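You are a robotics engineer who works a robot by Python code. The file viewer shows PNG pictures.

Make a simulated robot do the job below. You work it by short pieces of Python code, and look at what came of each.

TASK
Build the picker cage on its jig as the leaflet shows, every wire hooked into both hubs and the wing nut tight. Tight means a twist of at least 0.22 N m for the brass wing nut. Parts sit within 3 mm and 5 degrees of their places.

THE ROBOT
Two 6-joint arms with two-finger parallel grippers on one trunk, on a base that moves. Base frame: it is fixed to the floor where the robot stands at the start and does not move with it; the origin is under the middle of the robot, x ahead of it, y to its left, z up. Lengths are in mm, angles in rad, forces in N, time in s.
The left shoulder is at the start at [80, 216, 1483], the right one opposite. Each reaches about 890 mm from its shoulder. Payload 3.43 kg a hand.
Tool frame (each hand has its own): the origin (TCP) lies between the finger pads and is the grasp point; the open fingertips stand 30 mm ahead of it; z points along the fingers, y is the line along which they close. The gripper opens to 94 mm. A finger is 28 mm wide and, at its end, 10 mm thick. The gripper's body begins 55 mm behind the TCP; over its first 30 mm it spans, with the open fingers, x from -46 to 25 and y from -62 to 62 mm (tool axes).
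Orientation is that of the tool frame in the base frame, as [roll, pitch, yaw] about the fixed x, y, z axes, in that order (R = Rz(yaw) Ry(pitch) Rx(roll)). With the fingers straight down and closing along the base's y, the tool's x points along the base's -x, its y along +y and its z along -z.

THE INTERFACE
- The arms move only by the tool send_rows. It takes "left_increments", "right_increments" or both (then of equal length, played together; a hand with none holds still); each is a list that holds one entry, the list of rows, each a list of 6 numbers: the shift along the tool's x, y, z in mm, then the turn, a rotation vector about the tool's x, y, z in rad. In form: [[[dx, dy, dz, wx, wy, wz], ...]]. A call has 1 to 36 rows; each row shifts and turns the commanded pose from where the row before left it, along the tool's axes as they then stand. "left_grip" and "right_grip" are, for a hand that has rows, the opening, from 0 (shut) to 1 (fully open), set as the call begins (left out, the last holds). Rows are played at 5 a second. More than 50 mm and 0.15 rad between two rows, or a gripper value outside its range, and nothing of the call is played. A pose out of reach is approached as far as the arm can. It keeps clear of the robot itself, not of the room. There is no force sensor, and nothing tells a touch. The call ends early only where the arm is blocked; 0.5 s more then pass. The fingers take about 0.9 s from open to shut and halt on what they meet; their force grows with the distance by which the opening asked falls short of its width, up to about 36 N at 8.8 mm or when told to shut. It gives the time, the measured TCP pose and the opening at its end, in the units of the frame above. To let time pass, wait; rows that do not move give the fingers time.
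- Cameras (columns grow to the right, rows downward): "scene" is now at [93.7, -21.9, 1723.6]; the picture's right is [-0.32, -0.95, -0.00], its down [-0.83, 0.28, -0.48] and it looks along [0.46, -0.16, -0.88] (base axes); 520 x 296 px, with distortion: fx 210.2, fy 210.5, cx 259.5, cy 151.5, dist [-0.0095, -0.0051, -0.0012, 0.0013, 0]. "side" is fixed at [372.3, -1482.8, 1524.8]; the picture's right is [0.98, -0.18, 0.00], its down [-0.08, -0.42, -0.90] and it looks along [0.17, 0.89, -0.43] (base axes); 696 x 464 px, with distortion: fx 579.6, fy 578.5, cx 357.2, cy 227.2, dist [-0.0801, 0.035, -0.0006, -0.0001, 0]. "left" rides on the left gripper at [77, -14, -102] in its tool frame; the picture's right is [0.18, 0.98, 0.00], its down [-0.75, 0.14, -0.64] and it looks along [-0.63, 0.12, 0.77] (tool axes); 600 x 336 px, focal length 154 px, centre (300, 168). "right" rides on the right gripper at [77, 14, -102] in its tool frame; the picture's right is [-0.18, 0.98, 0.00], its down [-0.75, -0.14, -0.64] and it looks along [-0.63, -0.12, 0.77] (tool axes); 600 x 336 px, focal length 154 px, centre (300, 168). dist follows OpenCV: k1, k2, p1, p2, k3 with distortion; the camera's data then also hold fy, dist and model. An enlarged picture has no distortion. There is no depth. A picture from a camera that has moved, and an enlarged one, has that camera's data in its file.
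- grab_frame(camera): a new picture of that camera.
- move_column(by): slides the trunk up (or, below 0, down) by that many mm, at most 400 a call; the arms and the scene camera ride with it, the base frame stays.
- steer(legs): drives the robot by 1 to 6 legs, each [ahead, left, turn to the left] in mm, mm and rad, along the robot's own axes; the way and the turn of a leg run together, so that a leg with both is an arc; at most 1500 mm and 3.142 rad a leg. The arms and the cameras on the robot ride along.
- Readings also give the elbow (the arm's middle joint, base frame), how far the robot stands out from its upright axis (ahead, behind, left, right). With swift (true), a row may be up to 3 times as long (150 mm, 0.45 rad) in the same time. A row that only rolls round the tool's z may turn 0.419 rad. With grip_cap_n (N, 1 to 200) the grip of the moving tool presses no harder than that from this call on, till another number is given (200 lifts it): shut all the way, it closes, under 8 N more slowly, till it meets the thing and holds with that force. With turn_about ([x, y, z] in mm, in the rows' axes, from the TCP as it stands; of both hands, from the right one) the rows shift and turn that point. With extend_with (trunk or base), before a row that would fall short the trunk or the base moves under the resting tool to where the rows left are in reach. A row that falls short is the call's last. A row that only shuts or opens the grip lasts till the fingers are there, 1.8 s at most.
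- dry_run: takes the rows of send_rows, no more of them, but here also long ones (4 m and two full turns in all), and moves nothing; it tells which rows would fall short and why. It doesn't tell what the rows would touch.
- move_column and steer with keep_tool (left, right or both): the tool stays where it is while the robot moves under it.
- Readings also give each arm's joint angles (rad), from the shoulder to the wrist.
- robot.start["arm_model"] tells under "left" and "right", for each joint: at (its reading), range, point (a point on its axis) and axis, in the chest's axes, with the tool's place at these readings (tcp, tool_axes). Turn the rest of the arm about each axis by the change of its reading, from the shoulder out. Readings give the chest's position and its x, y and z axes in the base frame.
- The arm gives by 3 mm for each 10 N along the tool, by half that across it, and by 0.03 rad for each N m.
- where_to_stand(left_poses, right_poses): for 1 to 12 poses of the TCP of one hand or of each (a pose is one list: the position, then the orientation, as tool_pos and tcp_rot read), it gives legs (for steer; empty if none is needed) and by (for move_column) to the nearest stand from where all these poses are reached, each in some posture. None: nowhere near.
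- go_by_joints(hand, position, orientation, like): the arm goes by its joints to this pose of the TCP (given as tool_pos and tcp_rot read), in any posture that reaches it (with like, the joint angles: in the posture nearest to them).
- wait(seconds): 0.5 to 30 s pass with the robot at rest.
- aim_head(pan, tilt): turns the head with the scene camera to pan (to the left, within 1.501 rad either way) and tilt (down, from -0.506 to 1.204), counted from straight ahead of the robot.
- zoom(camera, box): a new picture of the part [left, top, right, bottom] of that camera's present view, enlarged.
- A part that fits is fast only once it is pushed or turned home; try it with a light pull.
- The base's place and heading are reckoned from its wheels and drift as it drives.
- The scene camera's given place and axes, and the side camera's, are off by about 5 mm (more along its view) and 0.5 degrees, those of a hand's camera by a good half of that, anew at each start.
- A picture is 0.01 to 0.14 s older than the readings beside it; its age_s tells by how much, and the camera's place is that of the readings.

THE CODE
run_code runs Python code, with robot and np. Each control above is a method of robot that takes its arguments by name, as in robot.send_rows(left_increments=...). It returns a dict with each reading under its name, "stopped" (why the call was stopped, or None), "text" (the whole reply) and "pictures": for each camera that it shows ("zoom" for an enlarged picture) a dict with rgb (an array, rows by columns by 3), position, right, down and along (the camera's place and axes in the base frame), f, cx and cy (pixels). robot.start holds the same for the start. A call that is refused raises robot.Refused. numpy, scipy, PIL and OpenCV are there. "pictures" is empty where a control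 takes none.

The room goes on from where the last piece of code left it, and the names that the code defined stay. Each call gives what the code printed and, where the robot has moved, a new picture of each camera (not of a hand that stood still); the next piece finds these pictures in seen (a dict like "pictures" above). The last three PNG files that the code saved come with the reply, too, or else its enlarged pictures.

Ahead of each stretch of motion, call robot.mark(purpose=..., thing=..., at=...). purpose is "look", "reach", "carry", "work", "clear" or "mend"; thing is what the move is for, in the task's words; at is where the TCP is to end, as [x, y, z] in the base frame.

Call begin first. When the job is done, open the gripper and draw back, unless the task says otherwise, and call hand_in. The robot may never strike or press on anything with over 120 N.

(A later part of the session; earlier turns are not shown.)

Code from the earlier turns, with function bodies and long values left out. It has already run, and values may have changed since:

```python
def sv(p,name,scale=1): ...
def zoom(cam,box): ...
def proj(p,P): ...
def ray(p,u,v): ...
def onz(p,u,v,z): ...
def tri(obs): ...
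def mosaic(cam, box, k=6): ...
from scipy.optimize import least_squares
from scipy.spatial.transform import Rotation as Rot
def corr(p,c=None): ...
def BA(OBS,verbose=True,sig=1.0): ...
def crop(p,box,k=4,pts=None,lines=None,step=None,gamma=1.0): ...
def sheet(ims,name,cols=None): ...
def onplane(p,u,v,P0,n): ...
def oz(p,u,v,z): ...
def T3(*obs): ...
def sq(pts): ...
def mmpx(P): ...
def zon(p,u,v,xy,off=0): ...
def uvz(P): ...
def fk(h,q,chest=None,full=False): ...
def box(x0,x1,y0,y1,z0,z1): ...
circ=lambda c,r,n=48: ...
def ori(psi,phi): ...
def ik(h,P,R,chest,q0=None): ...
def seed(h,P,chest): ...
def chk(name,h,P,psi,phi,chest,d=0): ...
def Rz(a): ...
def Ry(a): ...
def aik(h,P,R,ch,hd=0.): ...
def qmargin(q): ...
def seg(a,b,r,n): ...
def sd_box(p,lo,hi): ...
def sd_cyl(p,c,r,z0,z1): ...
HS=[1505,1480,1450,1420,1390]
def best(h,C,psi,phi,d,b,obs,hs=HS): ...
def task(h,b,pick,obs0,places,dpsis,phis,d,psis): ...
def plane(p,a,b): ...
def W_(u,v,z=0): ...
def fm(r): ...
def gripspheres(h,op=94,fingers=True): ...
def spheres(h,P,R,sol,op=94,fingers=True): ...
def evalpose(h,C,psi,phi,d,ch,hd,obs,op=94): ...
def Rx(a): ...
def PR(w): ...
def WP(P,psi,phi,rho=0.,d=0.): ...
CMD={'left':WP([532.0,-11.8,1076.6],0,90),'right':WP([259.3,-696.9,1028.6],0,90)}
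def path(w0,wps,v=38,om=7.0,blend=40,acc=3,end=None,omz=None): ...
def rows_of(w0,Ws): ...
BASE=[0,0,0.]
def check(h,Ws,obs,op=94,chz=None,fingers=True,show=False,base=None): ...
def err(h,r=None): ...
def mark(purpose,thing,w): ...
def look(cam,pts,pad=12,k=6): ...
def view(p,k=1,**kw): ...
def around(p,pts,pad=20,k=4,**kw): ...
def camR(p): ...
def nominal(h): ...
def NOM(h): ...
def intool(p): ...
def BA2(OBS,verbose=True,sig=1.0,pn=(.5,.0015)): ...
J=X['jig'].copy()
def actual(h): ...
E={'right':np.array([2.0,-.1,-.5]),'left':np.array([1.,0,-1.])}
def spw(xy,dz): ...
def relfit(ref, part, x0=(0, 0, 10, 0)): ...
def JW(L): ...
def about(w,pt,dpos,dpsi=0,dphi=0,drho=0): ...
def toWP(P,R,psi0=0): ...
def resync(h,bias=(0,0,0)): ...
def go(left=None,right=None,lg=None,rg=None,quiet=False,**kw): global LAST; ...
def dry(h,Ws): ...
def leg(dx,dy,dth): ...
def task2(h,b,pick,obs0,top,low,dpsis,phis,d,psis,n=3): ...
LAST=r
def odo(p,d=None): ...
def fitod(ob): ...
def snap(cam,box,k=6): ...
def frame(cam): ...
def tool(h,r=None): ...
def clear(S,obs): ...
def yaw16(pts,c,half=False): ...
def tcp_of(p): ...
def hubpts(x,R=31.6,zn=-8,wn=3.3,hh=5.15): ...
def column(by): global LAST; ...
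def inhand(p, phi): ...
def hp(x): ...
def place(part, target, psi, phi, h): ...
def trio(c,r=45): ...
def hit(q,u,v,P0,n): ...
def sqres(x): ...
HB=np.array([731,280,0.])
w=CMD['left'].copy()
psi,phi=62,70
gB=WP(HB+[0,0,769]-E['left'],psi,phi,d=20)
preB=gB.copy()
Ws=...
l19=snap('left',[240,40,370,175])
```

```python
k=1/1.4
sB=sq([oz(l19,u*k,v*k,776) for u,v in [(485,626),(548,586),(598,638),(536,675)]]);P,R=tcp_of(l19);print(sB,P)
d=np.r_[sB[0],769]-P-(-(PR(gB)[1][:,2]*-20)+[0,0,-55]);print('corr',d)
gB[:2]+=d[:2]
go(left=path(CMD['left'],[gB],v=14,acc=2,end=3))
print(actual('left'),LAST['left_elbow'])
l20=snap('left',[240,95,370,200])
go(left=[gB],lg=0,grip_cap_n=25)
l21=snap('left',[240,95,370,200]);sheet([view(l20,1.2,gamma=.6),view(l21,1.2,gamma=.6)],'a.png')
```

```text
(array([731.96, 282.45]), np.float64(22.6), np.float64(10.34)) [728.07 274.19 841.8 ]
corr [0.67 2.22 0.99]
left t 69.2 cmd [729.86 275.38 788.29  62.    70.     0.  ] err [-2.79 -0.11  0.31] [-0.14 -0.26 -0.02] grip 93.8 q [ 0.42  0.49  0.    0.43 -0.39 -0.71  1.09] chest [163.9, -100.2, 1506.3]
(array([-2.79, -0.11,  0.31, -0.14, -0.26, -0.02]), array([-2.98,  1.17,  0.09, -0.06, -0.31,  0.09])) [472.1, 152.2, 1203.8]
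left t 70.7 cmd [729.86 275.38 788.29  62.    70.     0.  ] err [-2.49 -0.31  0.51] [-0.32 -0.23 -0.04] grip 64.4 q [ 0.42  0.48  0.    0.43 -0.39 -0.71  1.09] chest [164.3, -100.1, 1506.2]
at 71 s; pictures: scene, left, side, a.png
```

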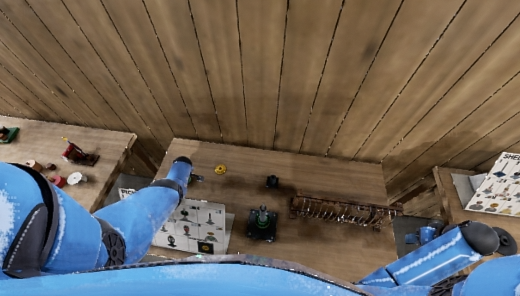

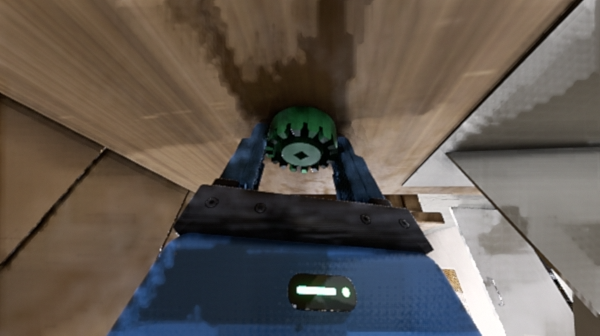

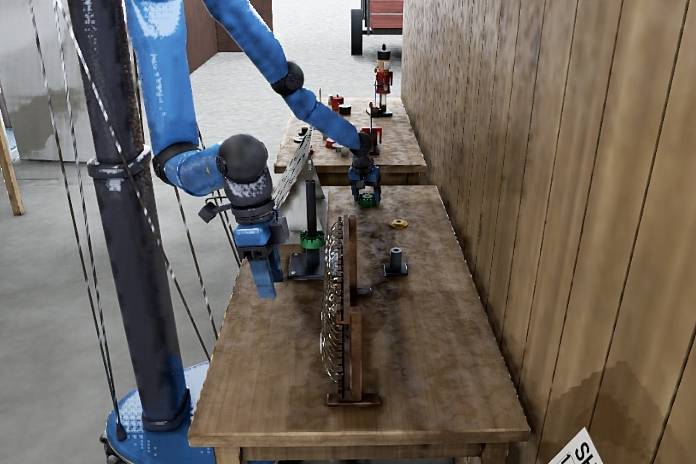

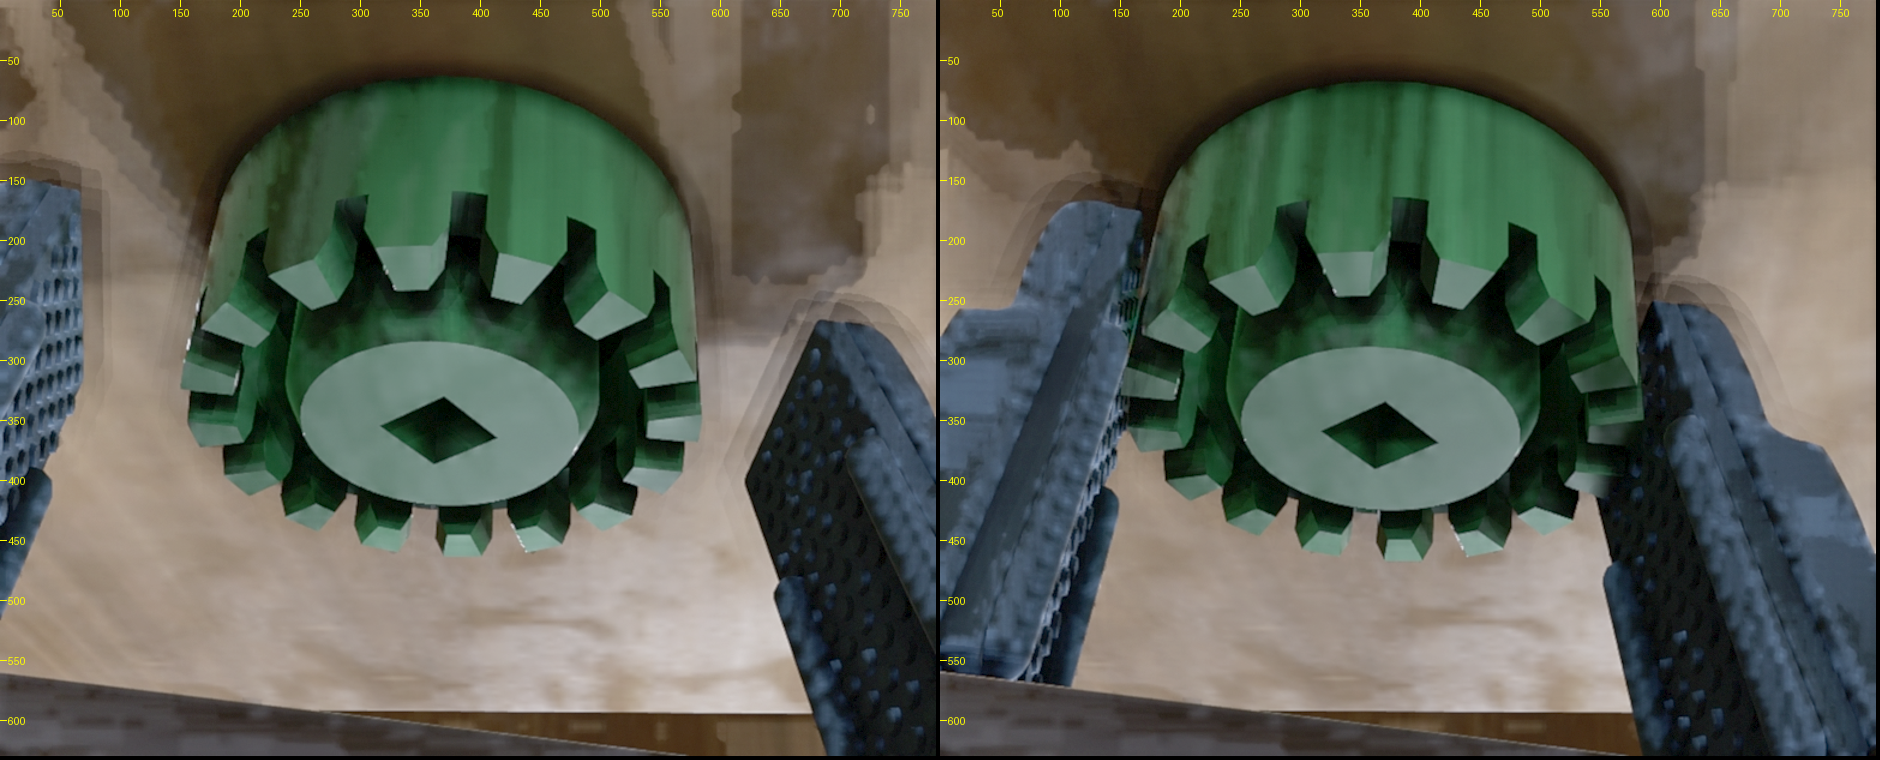

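```python
k=1/1.2
px=(np.array([(1321,431),(1385,402),(1439,442),(1375,468),(1189,250),(1209,234),(1276,208),(1309,200),(1393,197),(1428,200),(1509,221),(1537,235),(1595,273),(1610,293)])-[940,0])*k
q=inhand(l21,70)
def hp(x):
    L=hubpts([0,0,0,x[3]],32,-7.9,3.6,5.2);L[:4]=L[:4]@Rz(np.pi/4).T
    return L@Rot.from_rotvec(np.radians([x[4],x[5],0])).as_matrix().T+x[:3]
so=least_squares(lambda x:np.r_[(proj(q,hp(x))-px).ravel(),x[4:]/1.0],[7,0,-12,5,0,0]);print(so.x,so.fun)
HBh=so.x.copy();psi=-9.0-(HBh[3]+45);print(psi)
TOP=np.array([503.0,-122.3,1052.6]);E['left']=np.array([-1.4,.9,-.5])
w=place(HBh,TOP+[0,0,26+7],psi,70,'left')
Ws=path(CMD['left'],[WP([*gB[:2],1000],58,70),WP([700,150,1120],25,70),WP(w[:3]+[35,45,12],psi+12,70),w],blend=[70,100,30],v=42,om=8,end=4);check('left',Ws,['sp1'],op=64,show=True)
mark('carry','hub',[*w[:2],1037])
go(left=Ws)
print(actual('left'))
l22=snap('left',[250,40,360,185]);d20=look('side',trio(TOP+[0,0,10]),2);s6=look('scene',trio(TOP+[0,0,10]),2)
sheet([view(l22,1.2,gamma=.6),crop(d20,[30,20,250,260],4,gamma=.7),crop(s6,[0,0,220,220],3,gamma=.7)],'a.png',2)
```

```text
[  7.66   0.08 -11.08   5.47   0.02  -0.05] [ 0.58 -0.03  0.38 -0.42 -0.37  0.2   0.39  0.56 -1.39 -1.15  0.07  0.29
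  0.94 -0.48 -0.16  0.74  0.45 -0.   -0.05  0.49 -0.46  0.55 -0.08 -0.52
 -0.79  0.72  0.55 -0.97  0.02 -0.05]
-59.469502868037566
0 [729.86 275.38 801.66  61.75  70.     0.  ] [ 0.42  0.42  0.    0.61 -0.35 -0.82  1.03] 20 table
1 [729.86 275.38 828.4   61.24  70.     0.  ] [ 0.42  0.33  0.    0.85 -0.31 -0.96  0.95] 28 leaf
2 [729.86 275.38 868.5   60.48  70.     0.  ] [ 0.42  0.26  0.    1.09 -0.27 -1.12  0.88] 42 leaf
3 [729.86 275.38 908.61  59.73  70.     0.  ] [ 0.42  0.23  0.    1.27 -0.25 -1.25  0.83] 59 leaf
4 [729.62 274.34 948.67  58.72  70.     0.  ] [ 0.42  0.21  0.    1.42 -0.24 -1.38  0.77] 77 leaf
5 [727.52 265.55 987.62  55.83  70.     0.  ] [ 0.41  0.19  0.    1.57 -0.23 -1.49  0.71] 93 leaf
6 [ 723.11  247.02 1022.76   50.62   70.      0.  ] [ 0.38  0.17  0.    1.71 -0.21 -1.6   0.62] 104 leaf
7 [ 716.85  220.74 1052.29   43.62   70.      0.  ] [ 0.34  0.14  0.    1.84 -0.19 -1.68  0.53] 114 leaf
8 [ 709.01  192.37 1077.3    36.02   70.      0.  ] [ 0.29  0.12  0.    1.95 -0.17 -1.76  0.44] 123 leaf
9 [ 698.41  165.35 1094.85   28.38   70.      0.  ] [ 0.24  0.1   0.    2.04 -0.14 -1.81  0.35] 131 leaf
10 [ 685.6   139.53 1106.26   20.74   70.      0.  ] [ 0.2   0.07  0.    2.12 -0.11 -1.85  0.27] 138 leaf
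11 [ 671.07  114.64 1112.94   13.1    70.      0.  ] [ 0.15  0.03  0.    2.18 -0.08 -1.87  0.2 ] 139 leaf
12 [ 655.2    90.47 1115.88    5.46   70.      0.  ] [ 0.1  -0.01  0.    2.24 -0.05 -1.88  0.12] 134 leaf
13 [ 638.29   66.88 1115.94   -2.18   70.      0.  ] [ 0.05 -0.05  0.    2.28 -0.02 -1.89  0.06] 128 leaf
14 [ 620.94   43.51 1114.8    -9.82   70.      0.  ] [-0.01 -0.09  0.    2.32  0.   -1.88 -0.01] 119 leaf
15 [ 603.6    20.15 1113.66  -17.46   70.      0.  ] [-0.07 -0.13  0.    2.35  0.03 -1.88 -0.07] 106 leaf
16 [ 586.25   -3.21 1112.52  -25.09   70.      0.  ] [-0.14 -0.16  0.    2.38  0.05 -1.87 -0.12] 99 leaf
17 [ 568.91  -26.57 1111.38  -32.73   70.      0.  ] [-0.21 -0.18  0.    2.39  0.07 -1.87 -0.17] 74 sp1
18 [ 551.54  -49.96 1110.21  -40.37   70.      0.  ] [-0.29 -0.19  0.    2.4   0.09 -1.87 -0.22] 48 sp1
19 [ 532.91  -74.69 1107.38  -48.01   70.      0.  ] [-0.38 -0.2   0.    2.4   0.11 -1.86 -0.25] 27 sp1
20 [ 517.15  -95.16 1102.91  -53.74   70.      0.  ] [-0.46 -0.21  0.    2.39  0.11 -1.85 -0.27] 20 sp1
21 [ 506.01 -109.48 1099.09  -57.56   70.      0.  ] [-0.52 -0.21  0.    2.38  0.12 -1.83 -0.28] 24 sp1
22 [ 500.44 -116.64 1097.18  -59.47   70.      0.  ] [-0.54 -0.21  0.    2.37  0.12 -1.83 -0.29] 29 sp1
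left 23 rows; clearance 20 to sp1 at row 20; joint margin 0.12 at row 13; max dq 0.24 end q [-0.54 -0.21  0.    2.37  0.12 -1.83 -0.29]
left t 75.7 cmd [ 500.44 -116.64 1097.18  -59.47   70.      0.  ] err [-2.55  0.17  0.82] [-0.04  0.08  0.05] grip 64.1 q [-0.55 -0.22  0.    2.38  0.12 -1.83 -0.28] chest [164.2, -100.4, 1506.3]
(array([-2.55,  0.17,  0.82, -0.04,  0.08,  0.05]), array([-1.94,  1.12,  0.4 , -0.01,  0.1 ,  0.1 ]))
at 76 s; pictures: scene, left, side, a.png
```

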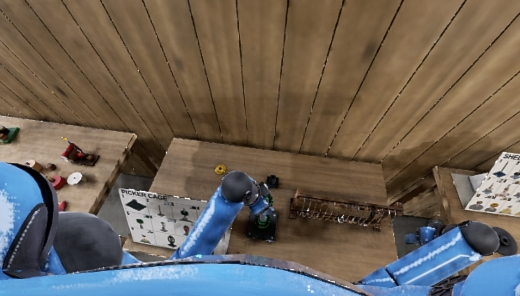

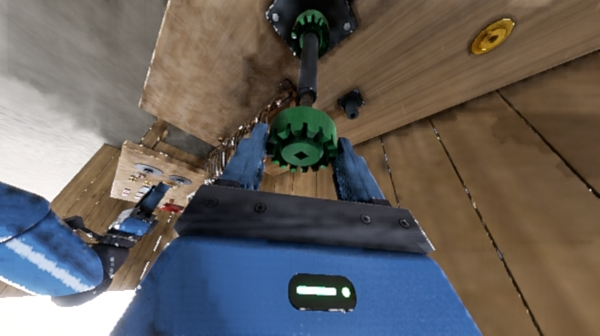

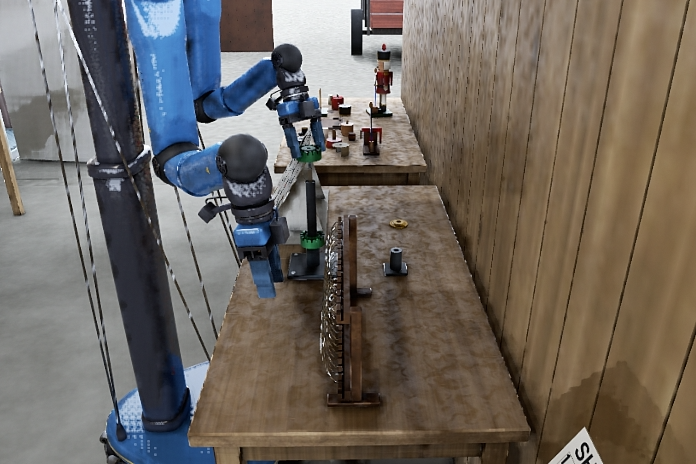

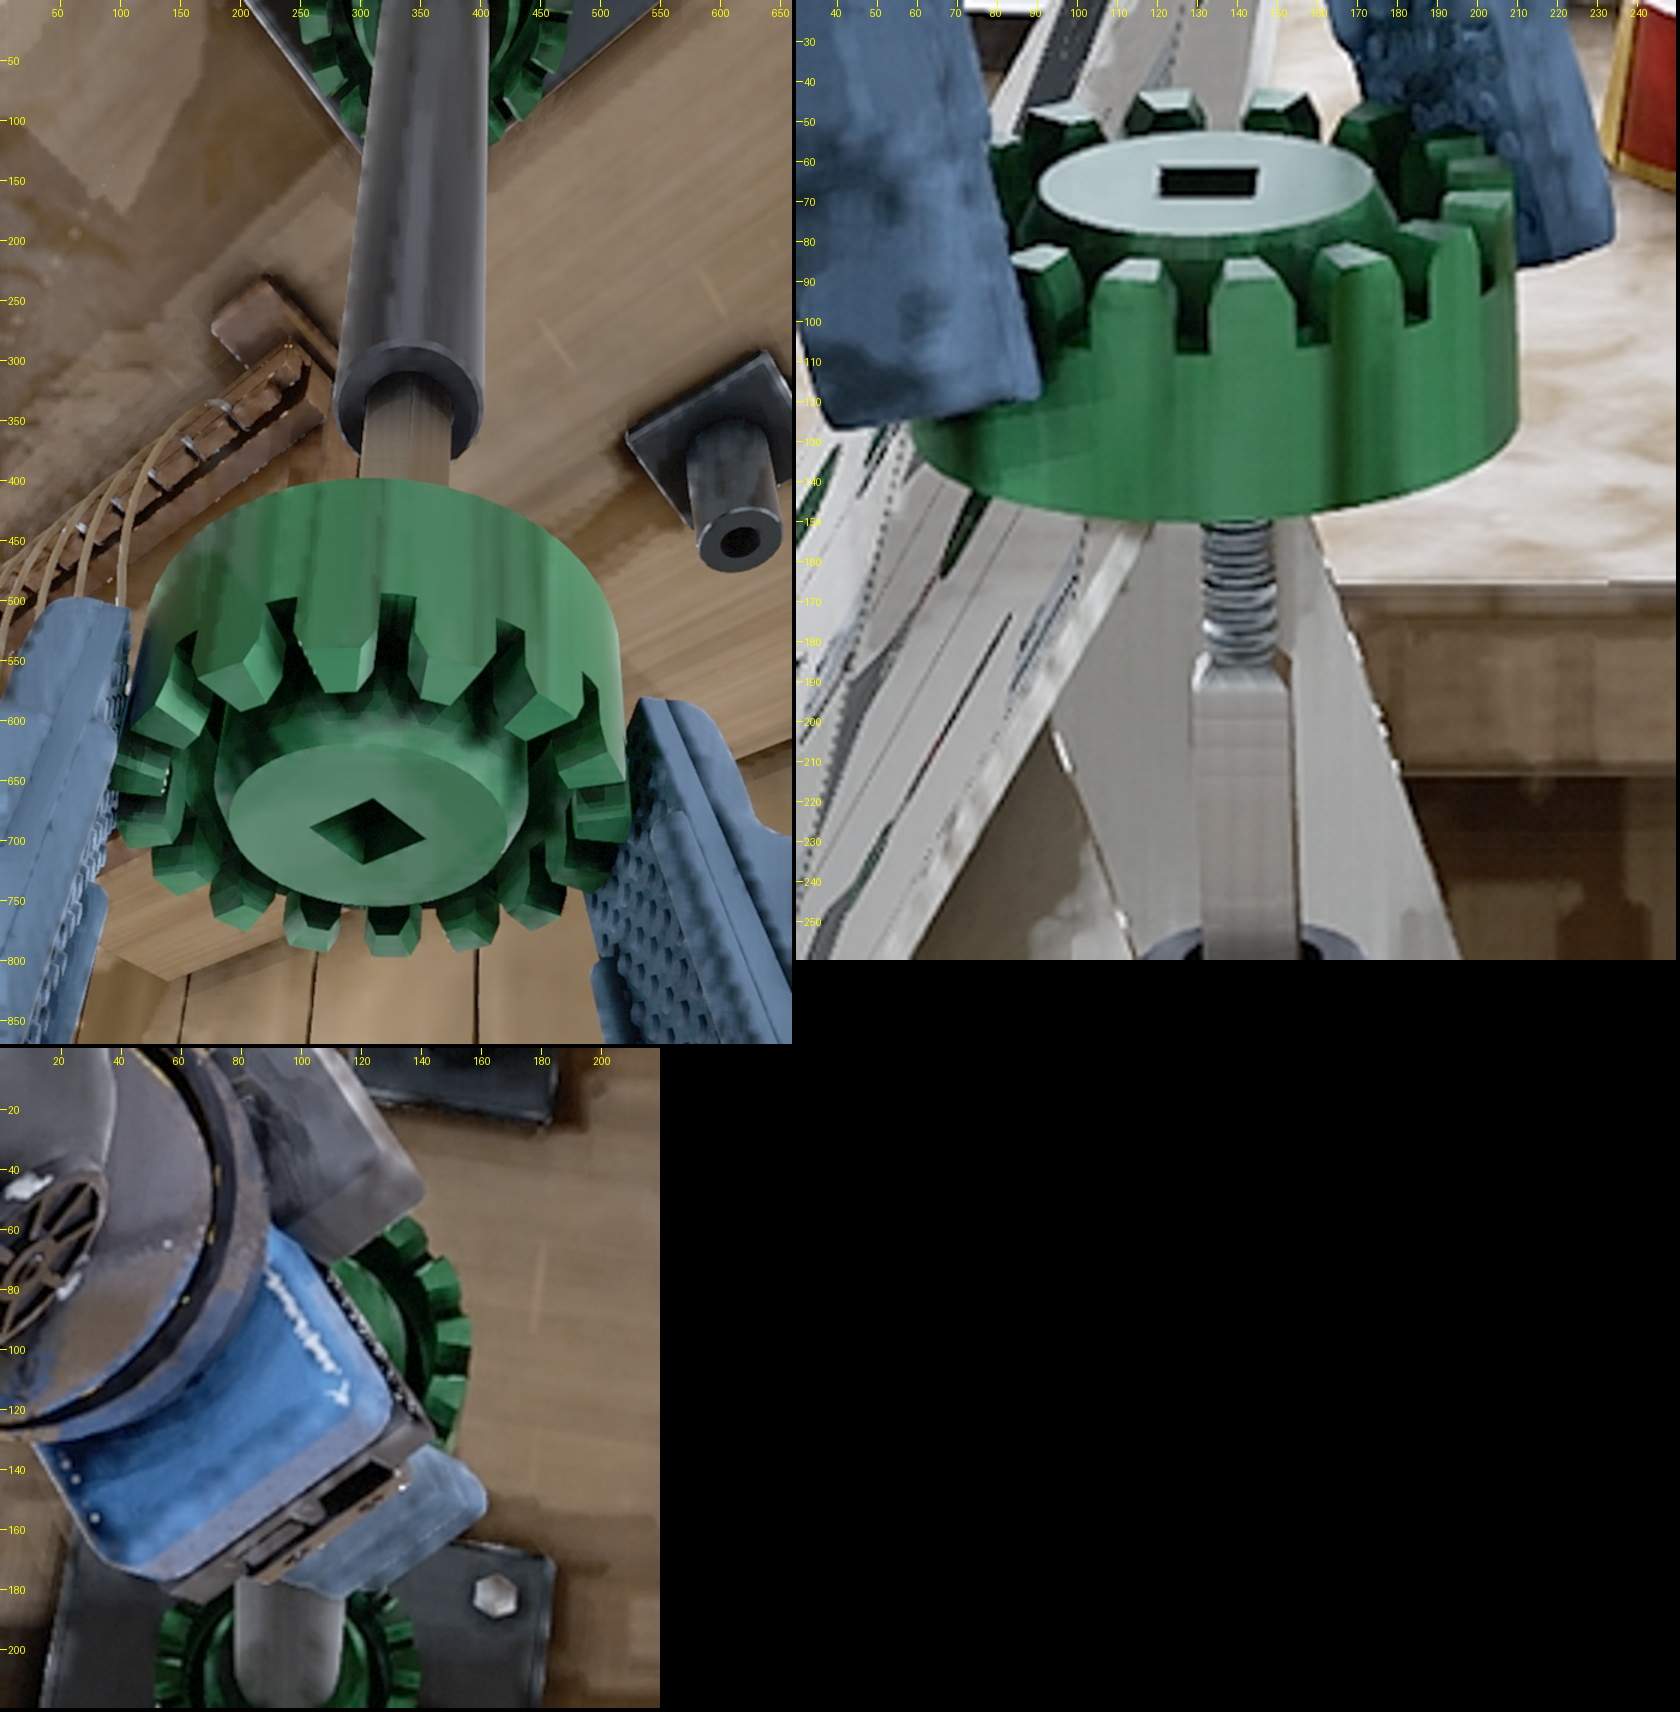

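```python
q=inhand(l22,70);Rh=Rz(np.radians(psi))
a=hit(q,337.5,390,[7.66,0,0],[1,0,0]);b_=hit(q,339.7,341,[0,0,-99.0],[0,0,1]);print(a,b_,Rh@(b_-HBh[:3]))
o,dd=ray(q,337.5,390);n1=np.array([-dd[1],dd[0],0]);n1/=np.linalg.norm(n1)
A=np.array([(Rh@n1)[:2],[.995,-.096]]);sol=np.linalg.solve(A,[n1@(o-HBh[:3]),2.1]);print(sol)
crop(l22,[265,270,415,410],6,gamma=.6).save('a.png')
```

```text
[  7.66   1.81 -81.36] [  9.69   1.94 -99.  ] [  2.64  -0.8  -87.92]
[2.12 0.11]
at 76 s; pictures: a.png
```

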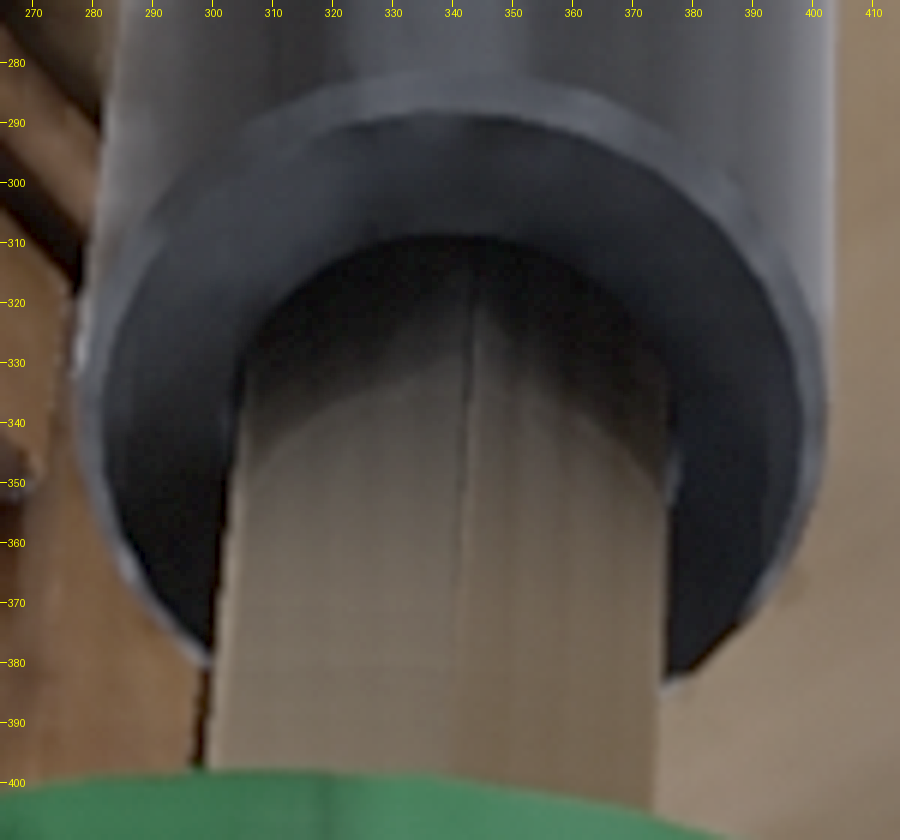

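```python
w=CMD['left'].copy();w[:3]+=[2.0,-.1,-3];w2=w.copy();w2[2]-=37
go(left=np.vstack([path(CMD['left'],[w],v=3,acc=1),path(w,[w2],v=5,acc=1)]))
print(actual('left'))
l23=snap('left',[250,40,360,185]);d21=look('side',trio(TOP+[0,0,10]),2)
sheet([view(l23,1.,gamma=.6),crop(d21,[30,100,250,320],4,gamma=.7)],'a.png',2)
```

```text
left t 77.9 cmd [ 502.44 -116.74 1057.18  -59.47   70.      0.  ] err [-1.95  0.07  0.62] [-0.1   0.17  0.12] grip 64.1 q [-0.54 -0.26  0.    2.28  0.12 -1.69 -0.3 ] chest [164.1, -100.2, 1506.2]
(array([-1.95,  0.07,  0.62, -0.1 ,  0.17,  0.12]), array([-2.64,  2.38, -1.69, -0.07,  0.18,  0.23]))
at 78 s; pictures: scene, left, side, a.png
```

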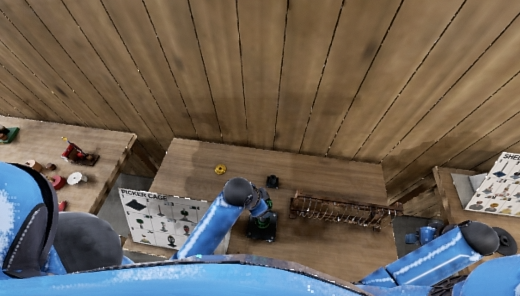

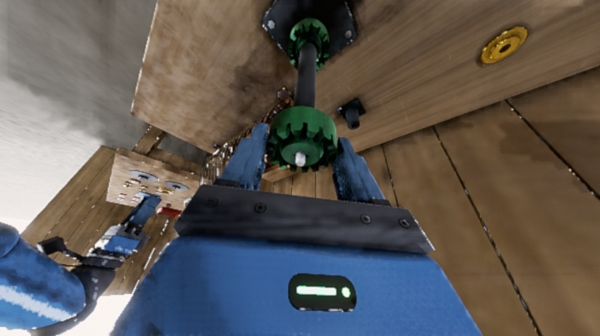

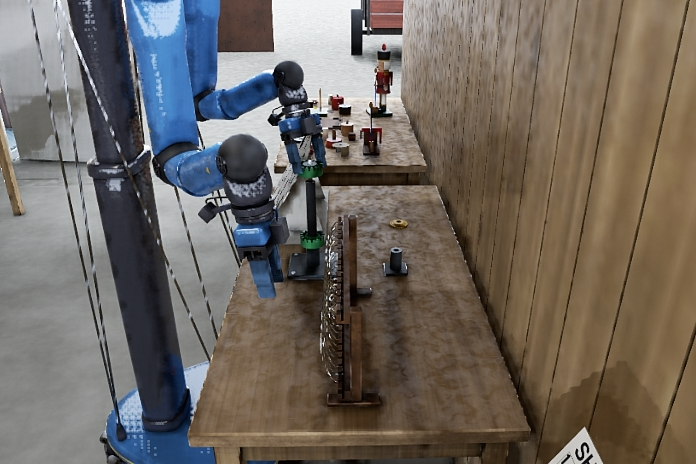

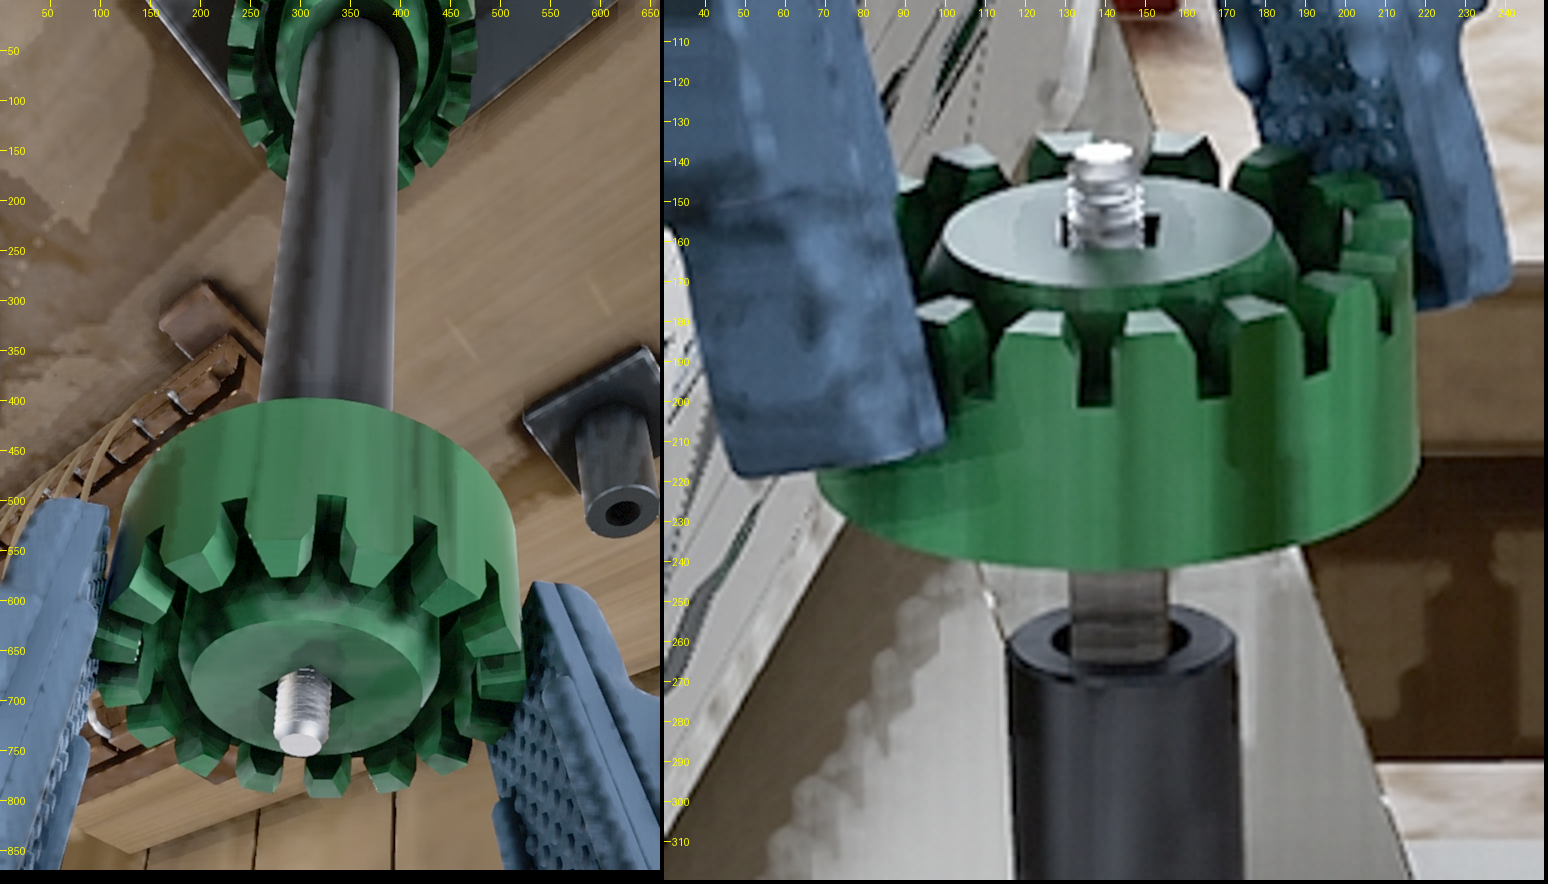

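```python
w=CMD['left'].copy();w[:3]+=[-.3,0,-22.5]
mark('work','hub',w)
go(left=path(CMD['left'],[w],v=6,acc=1,end=3))
print(actual('left'))
d22=look('side',trio(TOP+[0,0,10]),2);crop(d22,[30,120,250,340],3,gamma=.7).save('a.png')
HS[:]=list(range(1506,1380,-4))
for phi in (84,88,90):
    print(phi,[(psi,str(best('left',[795,99,757],psi,phi,30,BASE,['sp1'])[1:]).replace('np.float64','')) for psi in (-90,-60,-30,0)])
```

```text
left t 79.3 cmd [ 502.14 -116.74 1034.68  -59.47   70.      0.  ] err [-3.35  0.67  2.92] [-0.14  0.14  0.01] grip 64.1 q [-0.54 -0.28  0.    2.23  0.12 -1.61 -0.32] chest [162.5, -100.0, 1506.9]
(array([-3.35,  0.67,  2.92, -0.14,  0.14,  0.01]), array([-2.98,  2.63,  1.38, -0.18,  0.09,  0.12]))
84 [(-90, "(((0.15), 67, 'leaf'), 1434)"), (-60, "(((0.1), 71, 'leaf'), 1450)"), (-30, "(((0.15), 64, 'leaf'), 1458)"), (0, "(((0.14), 66, 'leaf'), 1462)")]
88 [(-90, "(((0.18), 65, 'leaf'), 1434)"), (-60, "(((0.11), 73, 'leaf'), 1442)"), (-30, "(((0.19), 63, 'leaf'), 1442)"), (0, "(((0.13), 70, 'leaf'), 1446)")]
90 [(-90, "(((0.18), 65, 'leaf'), 1434)"), (-60, "(((0.18), 65, 'leaf'), 1434)"), (-30, "(((0.18), 65, 'leaf'), 1434)"), (0, "(((0.18), 65, 'leaf'), 1434)")]
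at 79 s; pictures: scene, left, side, a.png
```

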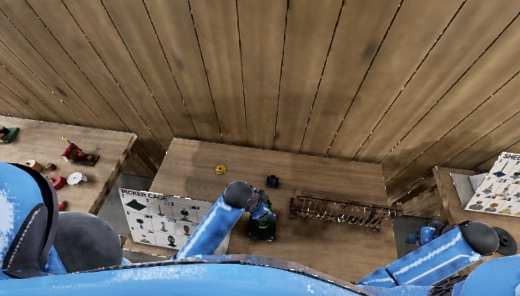

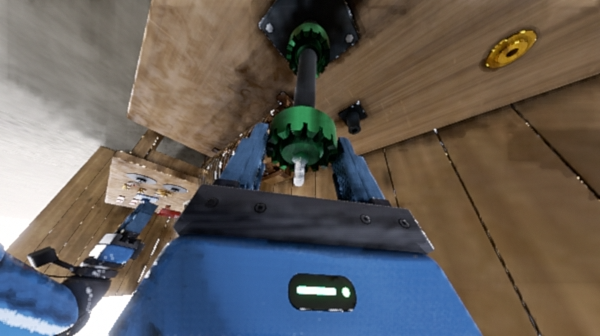

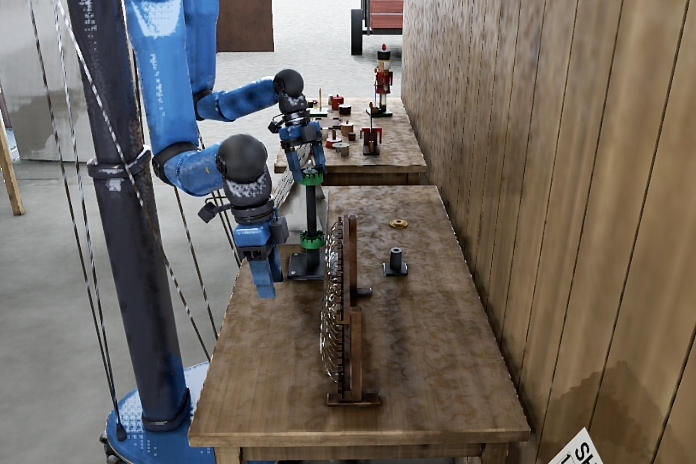

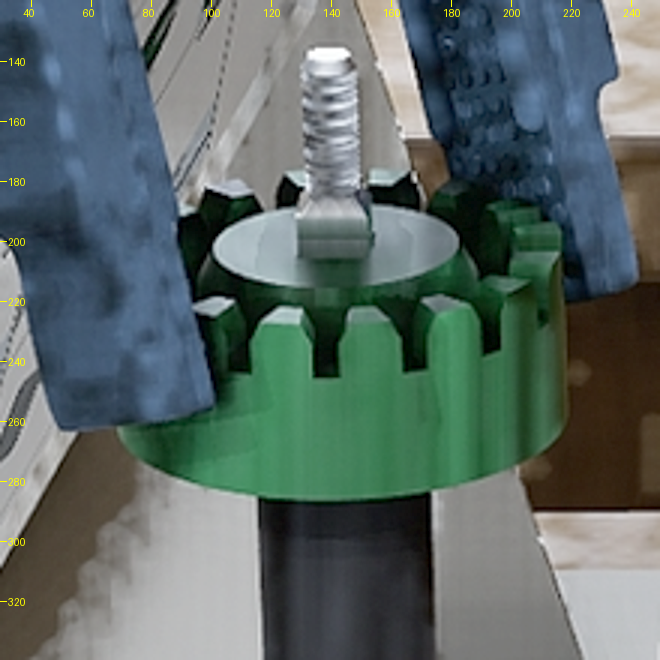

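```python
w=CMD['left'].copy();w[2]+=2.5
mark('clear','hub',[500,-110,1100])
go(left=[w],lg=80,quiet=True)
E['left']=np.array([-2.2,.7,-.3])
gC=WP(np.array([795.5,99.3,786.3])-E['left'],-60,90);preC=gC.copy();preC[2]+=74
Ws=path(w,[WP(w[:3]+[0,4,75],-59.5,70),WP([700,40,1050],-60,80),preC],blend=[35,120],v=42,om=8,end=4)
check('left',Ws,['sp1'],op=80,show=True);check('left',[gC,gC],['sp1'],chz=1432.5,fingers=False);print(clear(spheres('left',*PR(gC),aik('left',*PR(gC),[*BASE[:2],1432.5],BASE[2]))[:31],[]))
mark('reach','cap',gC)
go(left=Ws)
print(actual('left'))
l24=snap('left',[245,50,365,175]);view(l24,1.4,gamma=.8).save('a.png')
```

```text
0 [ 502.14 -116.   1051.15  -59.48   70.      0.  ] [-0.54 -0.27  0.    2.26  0.12 -1.66 -0.32] 31 sp1
1 [ 502.21 -114.45 1079.1   -59.49   70.      0.  ] [-0.53 -0.24  0.    2.33  0.12 -1.76 -0.31] 30 sp1
2 [ 521.59  -97.78 1105.21  -59.55   70.98    0.  ] [-0.44 -0.18  0.    2.37  0.15 -1.89 -0.38] 23 sp1
3 [ 553.94  -72.76 1095.9   -59.63   72.62    0.  ] [-0.3  -0.13  0.    2.3   0.18 -1.91 -0.5 ] 22 sp1
4 [ 586.19  -47.86 1085.77  -59.71   74.25    0.  ] [-0.19 -0.07  0.    2.22  0.19 -1.92 -0.61] 54 sp1
5 [ 618.38  -23.06 1075.19  -59.79   75.89    0.  ] [-0.1  -0.01  0.    2.12  0.19 -1.93 -0.71] 87 leaf
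6 [ 649.76    0.67 1060.66  -59.87   77.62    0.  ] [-0.02  0.05  0.    2.    0.17 -1.91 -0.8 ] 96 leaf
7 [ 679.43   22.43 1040.56  -59.92   79.47    0.  ] [ 0.04  0.12  0.    1.86  0.15 -1.86 -0.87] 111 leaf
8 [ 706.6    41.61 1015.02  -59.97   81.38    0.  ] [ 0.08  0.18  0.    1.7   0.13 -1.79 -0.93] 100 leaf
9 [730.63  57.74 984.66 -59.99  83.33   0.  ] [ 0.1   0.24  0.    1.52  0.1  -1.7  -0.98] 91 leaf
10 [751.22  70.7  950.48 -60.    85.25   0.  ] [ 0.12  0.31  0.    1.32  0.07 -1.59 -1.01] 85 leaf
11 [769.86  81.9  914.57 -60.    87.15   0.  ] [ 0.13  0.4   0.    1.08  0.04 -1.45 -1.03] 85 leaf
12 [783.78  90.25 887.59 -60.    88.58   0.  ] [ 0.14  0.49  0.    0.84  0.02 -1.32 -1.04] 95 leaf
13 [793.06  95.82 869.6  -60.    89.53   0.  ] [ 0.15  0.59  0.    0.6   0.01 -1.19 -1.04] 90 table
14 [797.7  98.6 860.6 -60.   90.    0. ] [ 0.15  0.68  0.    0.39  0.   -1.08 -1.04] 81 table
left 15 rows; clearance 22 to sp1 at row 3; joint margin 0.08 at row 5; max dq 0.24 end q [ 0.15  0.68  0.    0.39  0.   -1.08 -1.04]
left 2 rows; clearance 70 to leaf at row 0; joint margin 0.36 at row 0; max dq 0.00 end q [ 0.15  0.68  0.    0.39  0.   -1.08 -1.04]
(np.float64(70.1358101658628), 'leaf')
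left t 83.4 cmd [797.7  98.6 860.6 -60.   90.    0. ] err [-1.38  0.53  0.  ] [-0.3  -0.28  0.09] grip 80.2 q [ 0.15  0.67  0.    0.43  0.01 -1.09 -1.04] chest [164.7, -99.5, 1506.6]
(array([-1.38,  0.53,  0.  , -0.3 , -0.28,  0.09]), array([-0.68,  2.84, -1.7 , -0.28, -0.24,  0.13]))
at 83 s; pictures: scene, left, side, a.png
```

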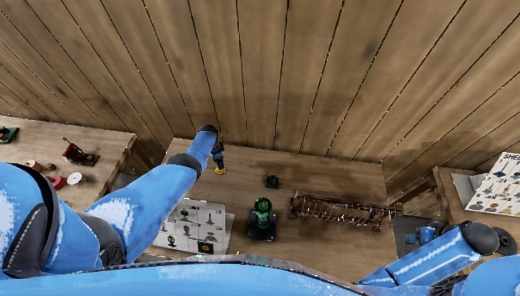

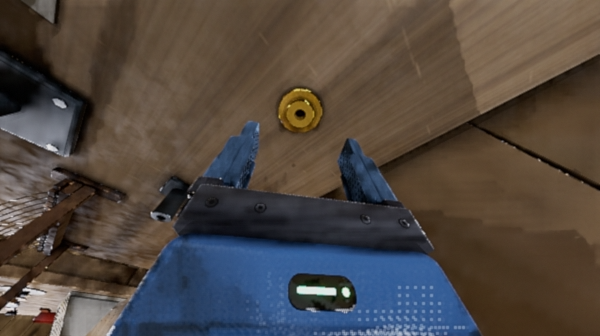

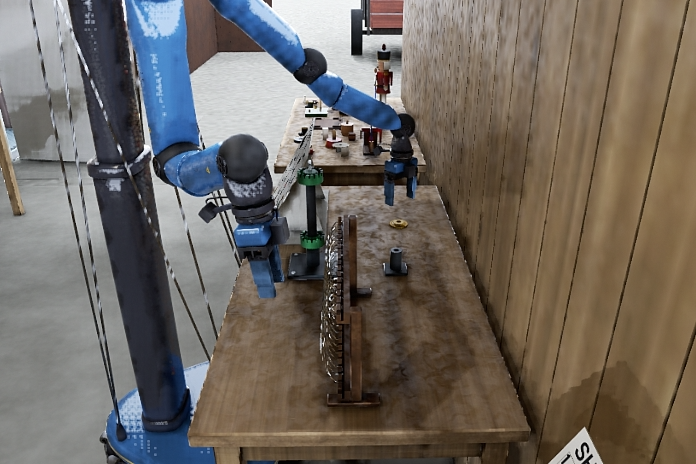

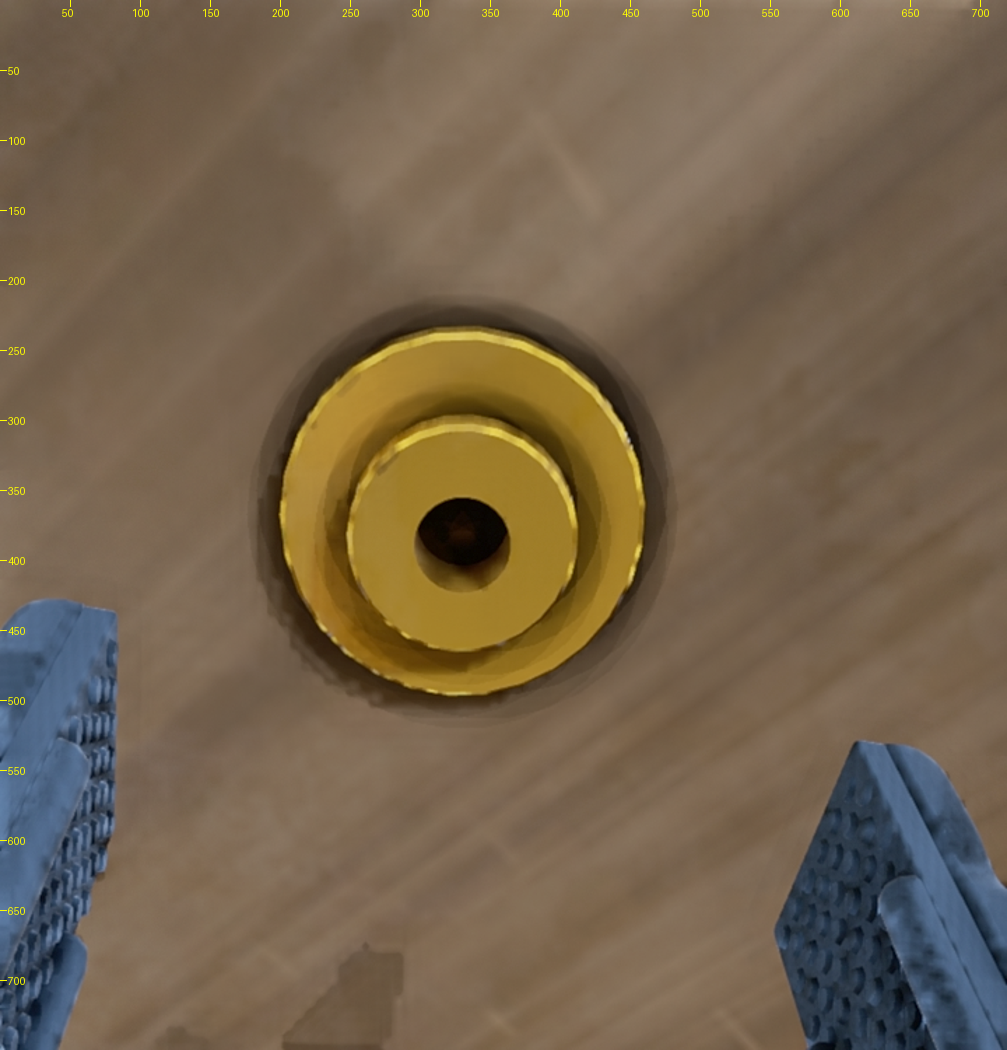

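```python
k=1/1.4
c=oz(l24,462*k,545*k,761);P,R=tcp_of(l24);print(c,P,c-P, np.linalg.norm(oz(l24,414*k,545*k,761)-oz(l24,511*k,545*k,761)),np.linalg.norm(oz(l24,347*k,540*k,760.5)-oz(l24,578*k,540*k,760.5)),np.linalg.norm(oz(l24,280*k,515*k,754.5)-oz(l24,644*k,515*k,754.5)))
w=CMD['left'].copy();w[:2]+=(c-P)[:2];w[4]+=.2
go(left=[w,w],lg=46,quiet=True)
column(-73.5)
print(actual('left'))
l25=snap('left',[250,95,360,190]);d23=look('side',trio([795,99,765],40),2)
sheet([view(l25,1.3,gamma=.7),crop(d23,[0,0,200,170],5,gamma=.7)],'a.png')
```

```text
[795.35 101.07 761.  ] [797.02 101.44 858.9 ] [ -1.67  -0.37 -97.9 ] 15.048117689332159 35.8360602583092 57.44883399500534
column -73.5 chest 1506.7 -> [162.9, -99.6, 1434.7] None [array([-1.81,  0.8 , -0.1 ]), array([-0.95,  1.59,  0.2 ])] [-764.0, 76.0]
(array([-1.81,  0.8 , -0.1 , -0.11, -0.1 ,  0.15]), array([-1.74,  1.12, -1.48,  0.04, -0.15,  0.06]))
at 86 s; pictures: scene, right, left, side, a.png
```

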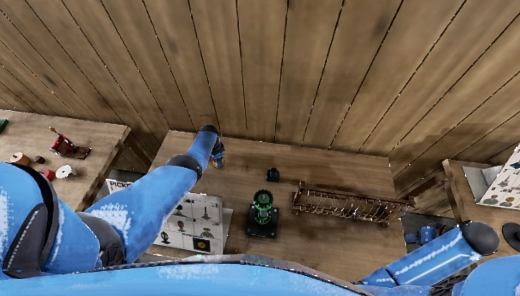

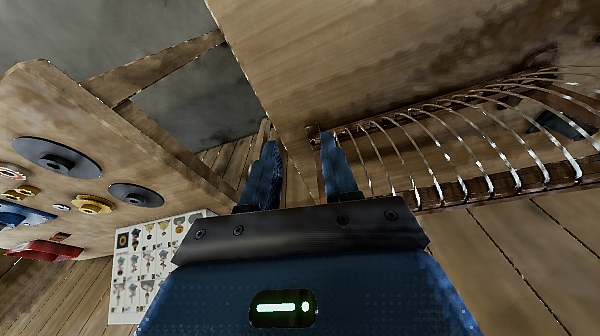

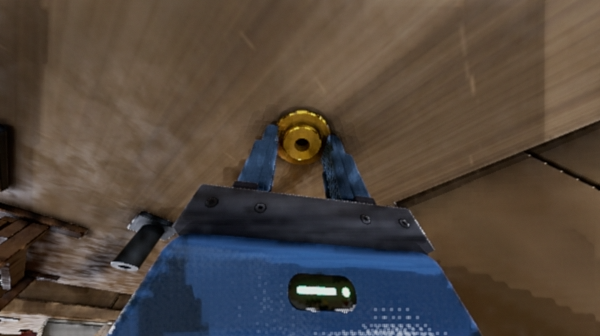

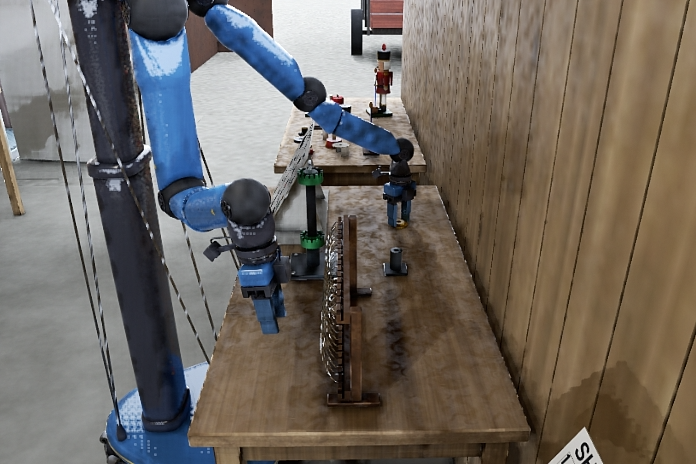

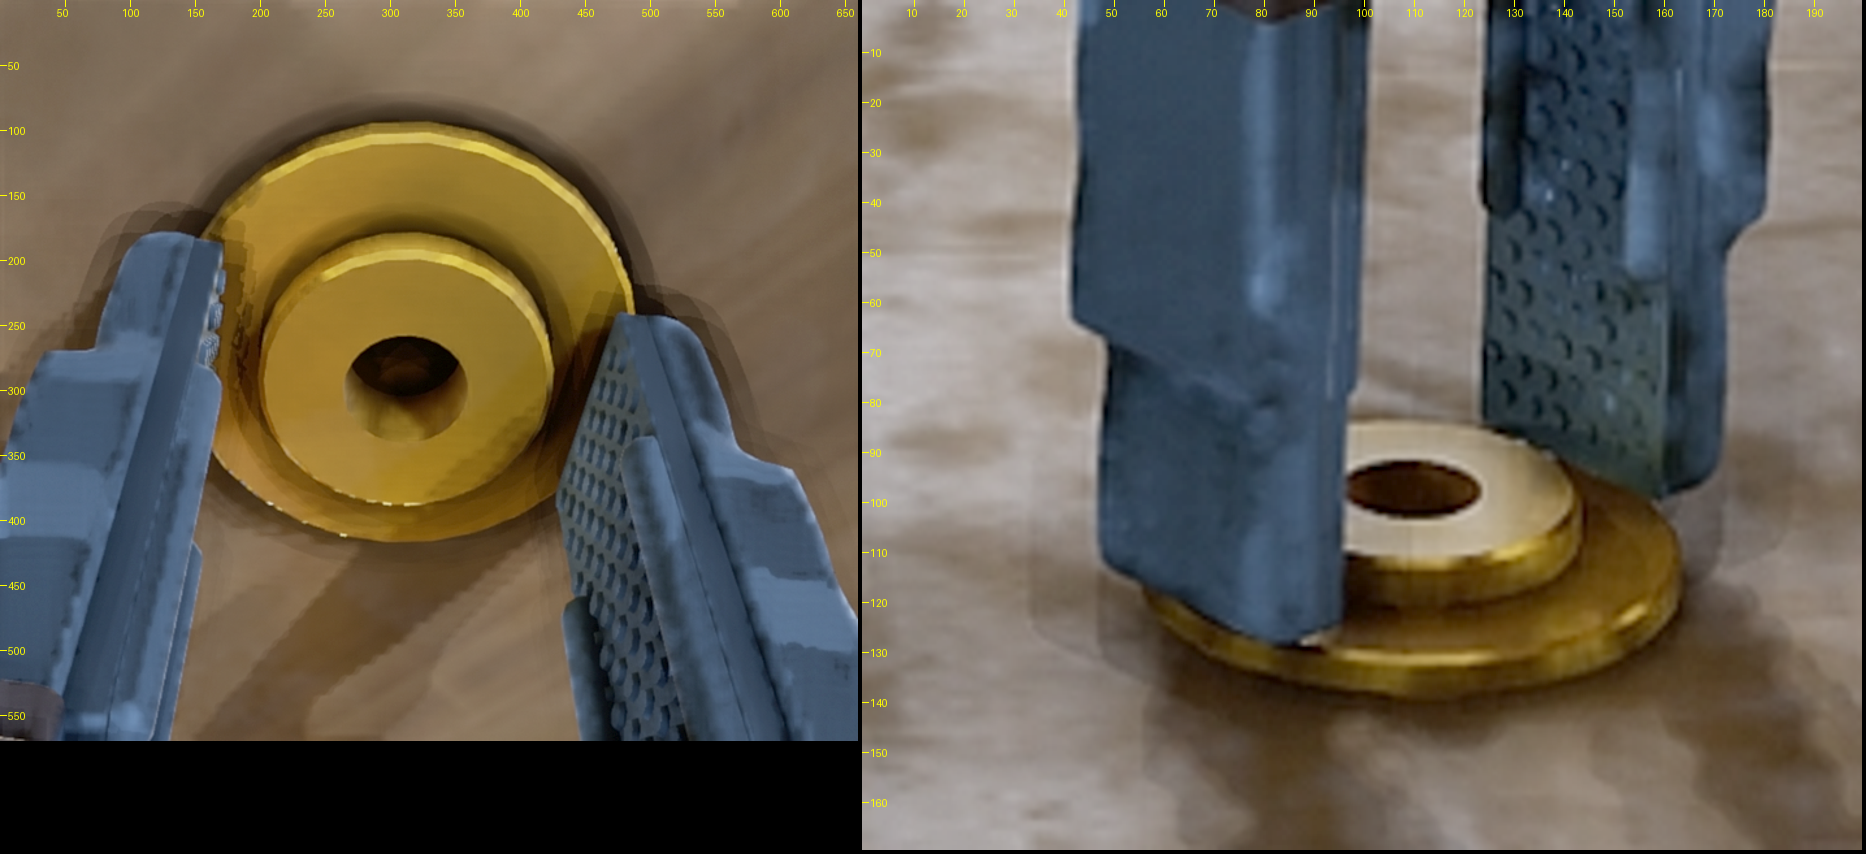

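```python
w=CMD['left'].copy();w[2]-=1.0
go(left=[w],lg=0,grip_cap_n=25)
go(left=[w],quiet=True) if LAST['left_grip_width']>38 else None
mark('carry','cap',[560,230,1090])
column(72)
print(LAST['left_grip_width'],actual('left'))
l26=snap('left',[250,95,360,190]);d24=look('side',trio([795,99,835],40),2)
sheet([view(l26,1.3,gamma=.7),crop(d24,[0,0,200,170],5,gamma=.7)],'a.png')
```

```text
left t 87.3 cmd [796.03  98.23 786.1  -60.    90.2    0.  ] err [-1.71 -0.9  -0.2 ] [-0.11 -0.1   0.15] grip 34.5 q [ 0.15  0.66  0.    0.43 -0.   -1.09 -1.04] chest [162.8, -99.6, 1434.7]
column 72 chest 1434.7 -> [164.4, -100.1, 1504.2] None [array([-1.41,  1.8 , -1.5 ]), array([-2.55,  1.29, -1.6 ])] [-836.0, 4.0]
34.0 (array([-1.41,  1.8 , -1.5 , -0.11, -0.1 ,  0.15]), array([ 0.08,  0.99, -2.19, -0.12, -0.06,  0.13]))
at 89 s; pictures: scene, right, left, side, a.png
```

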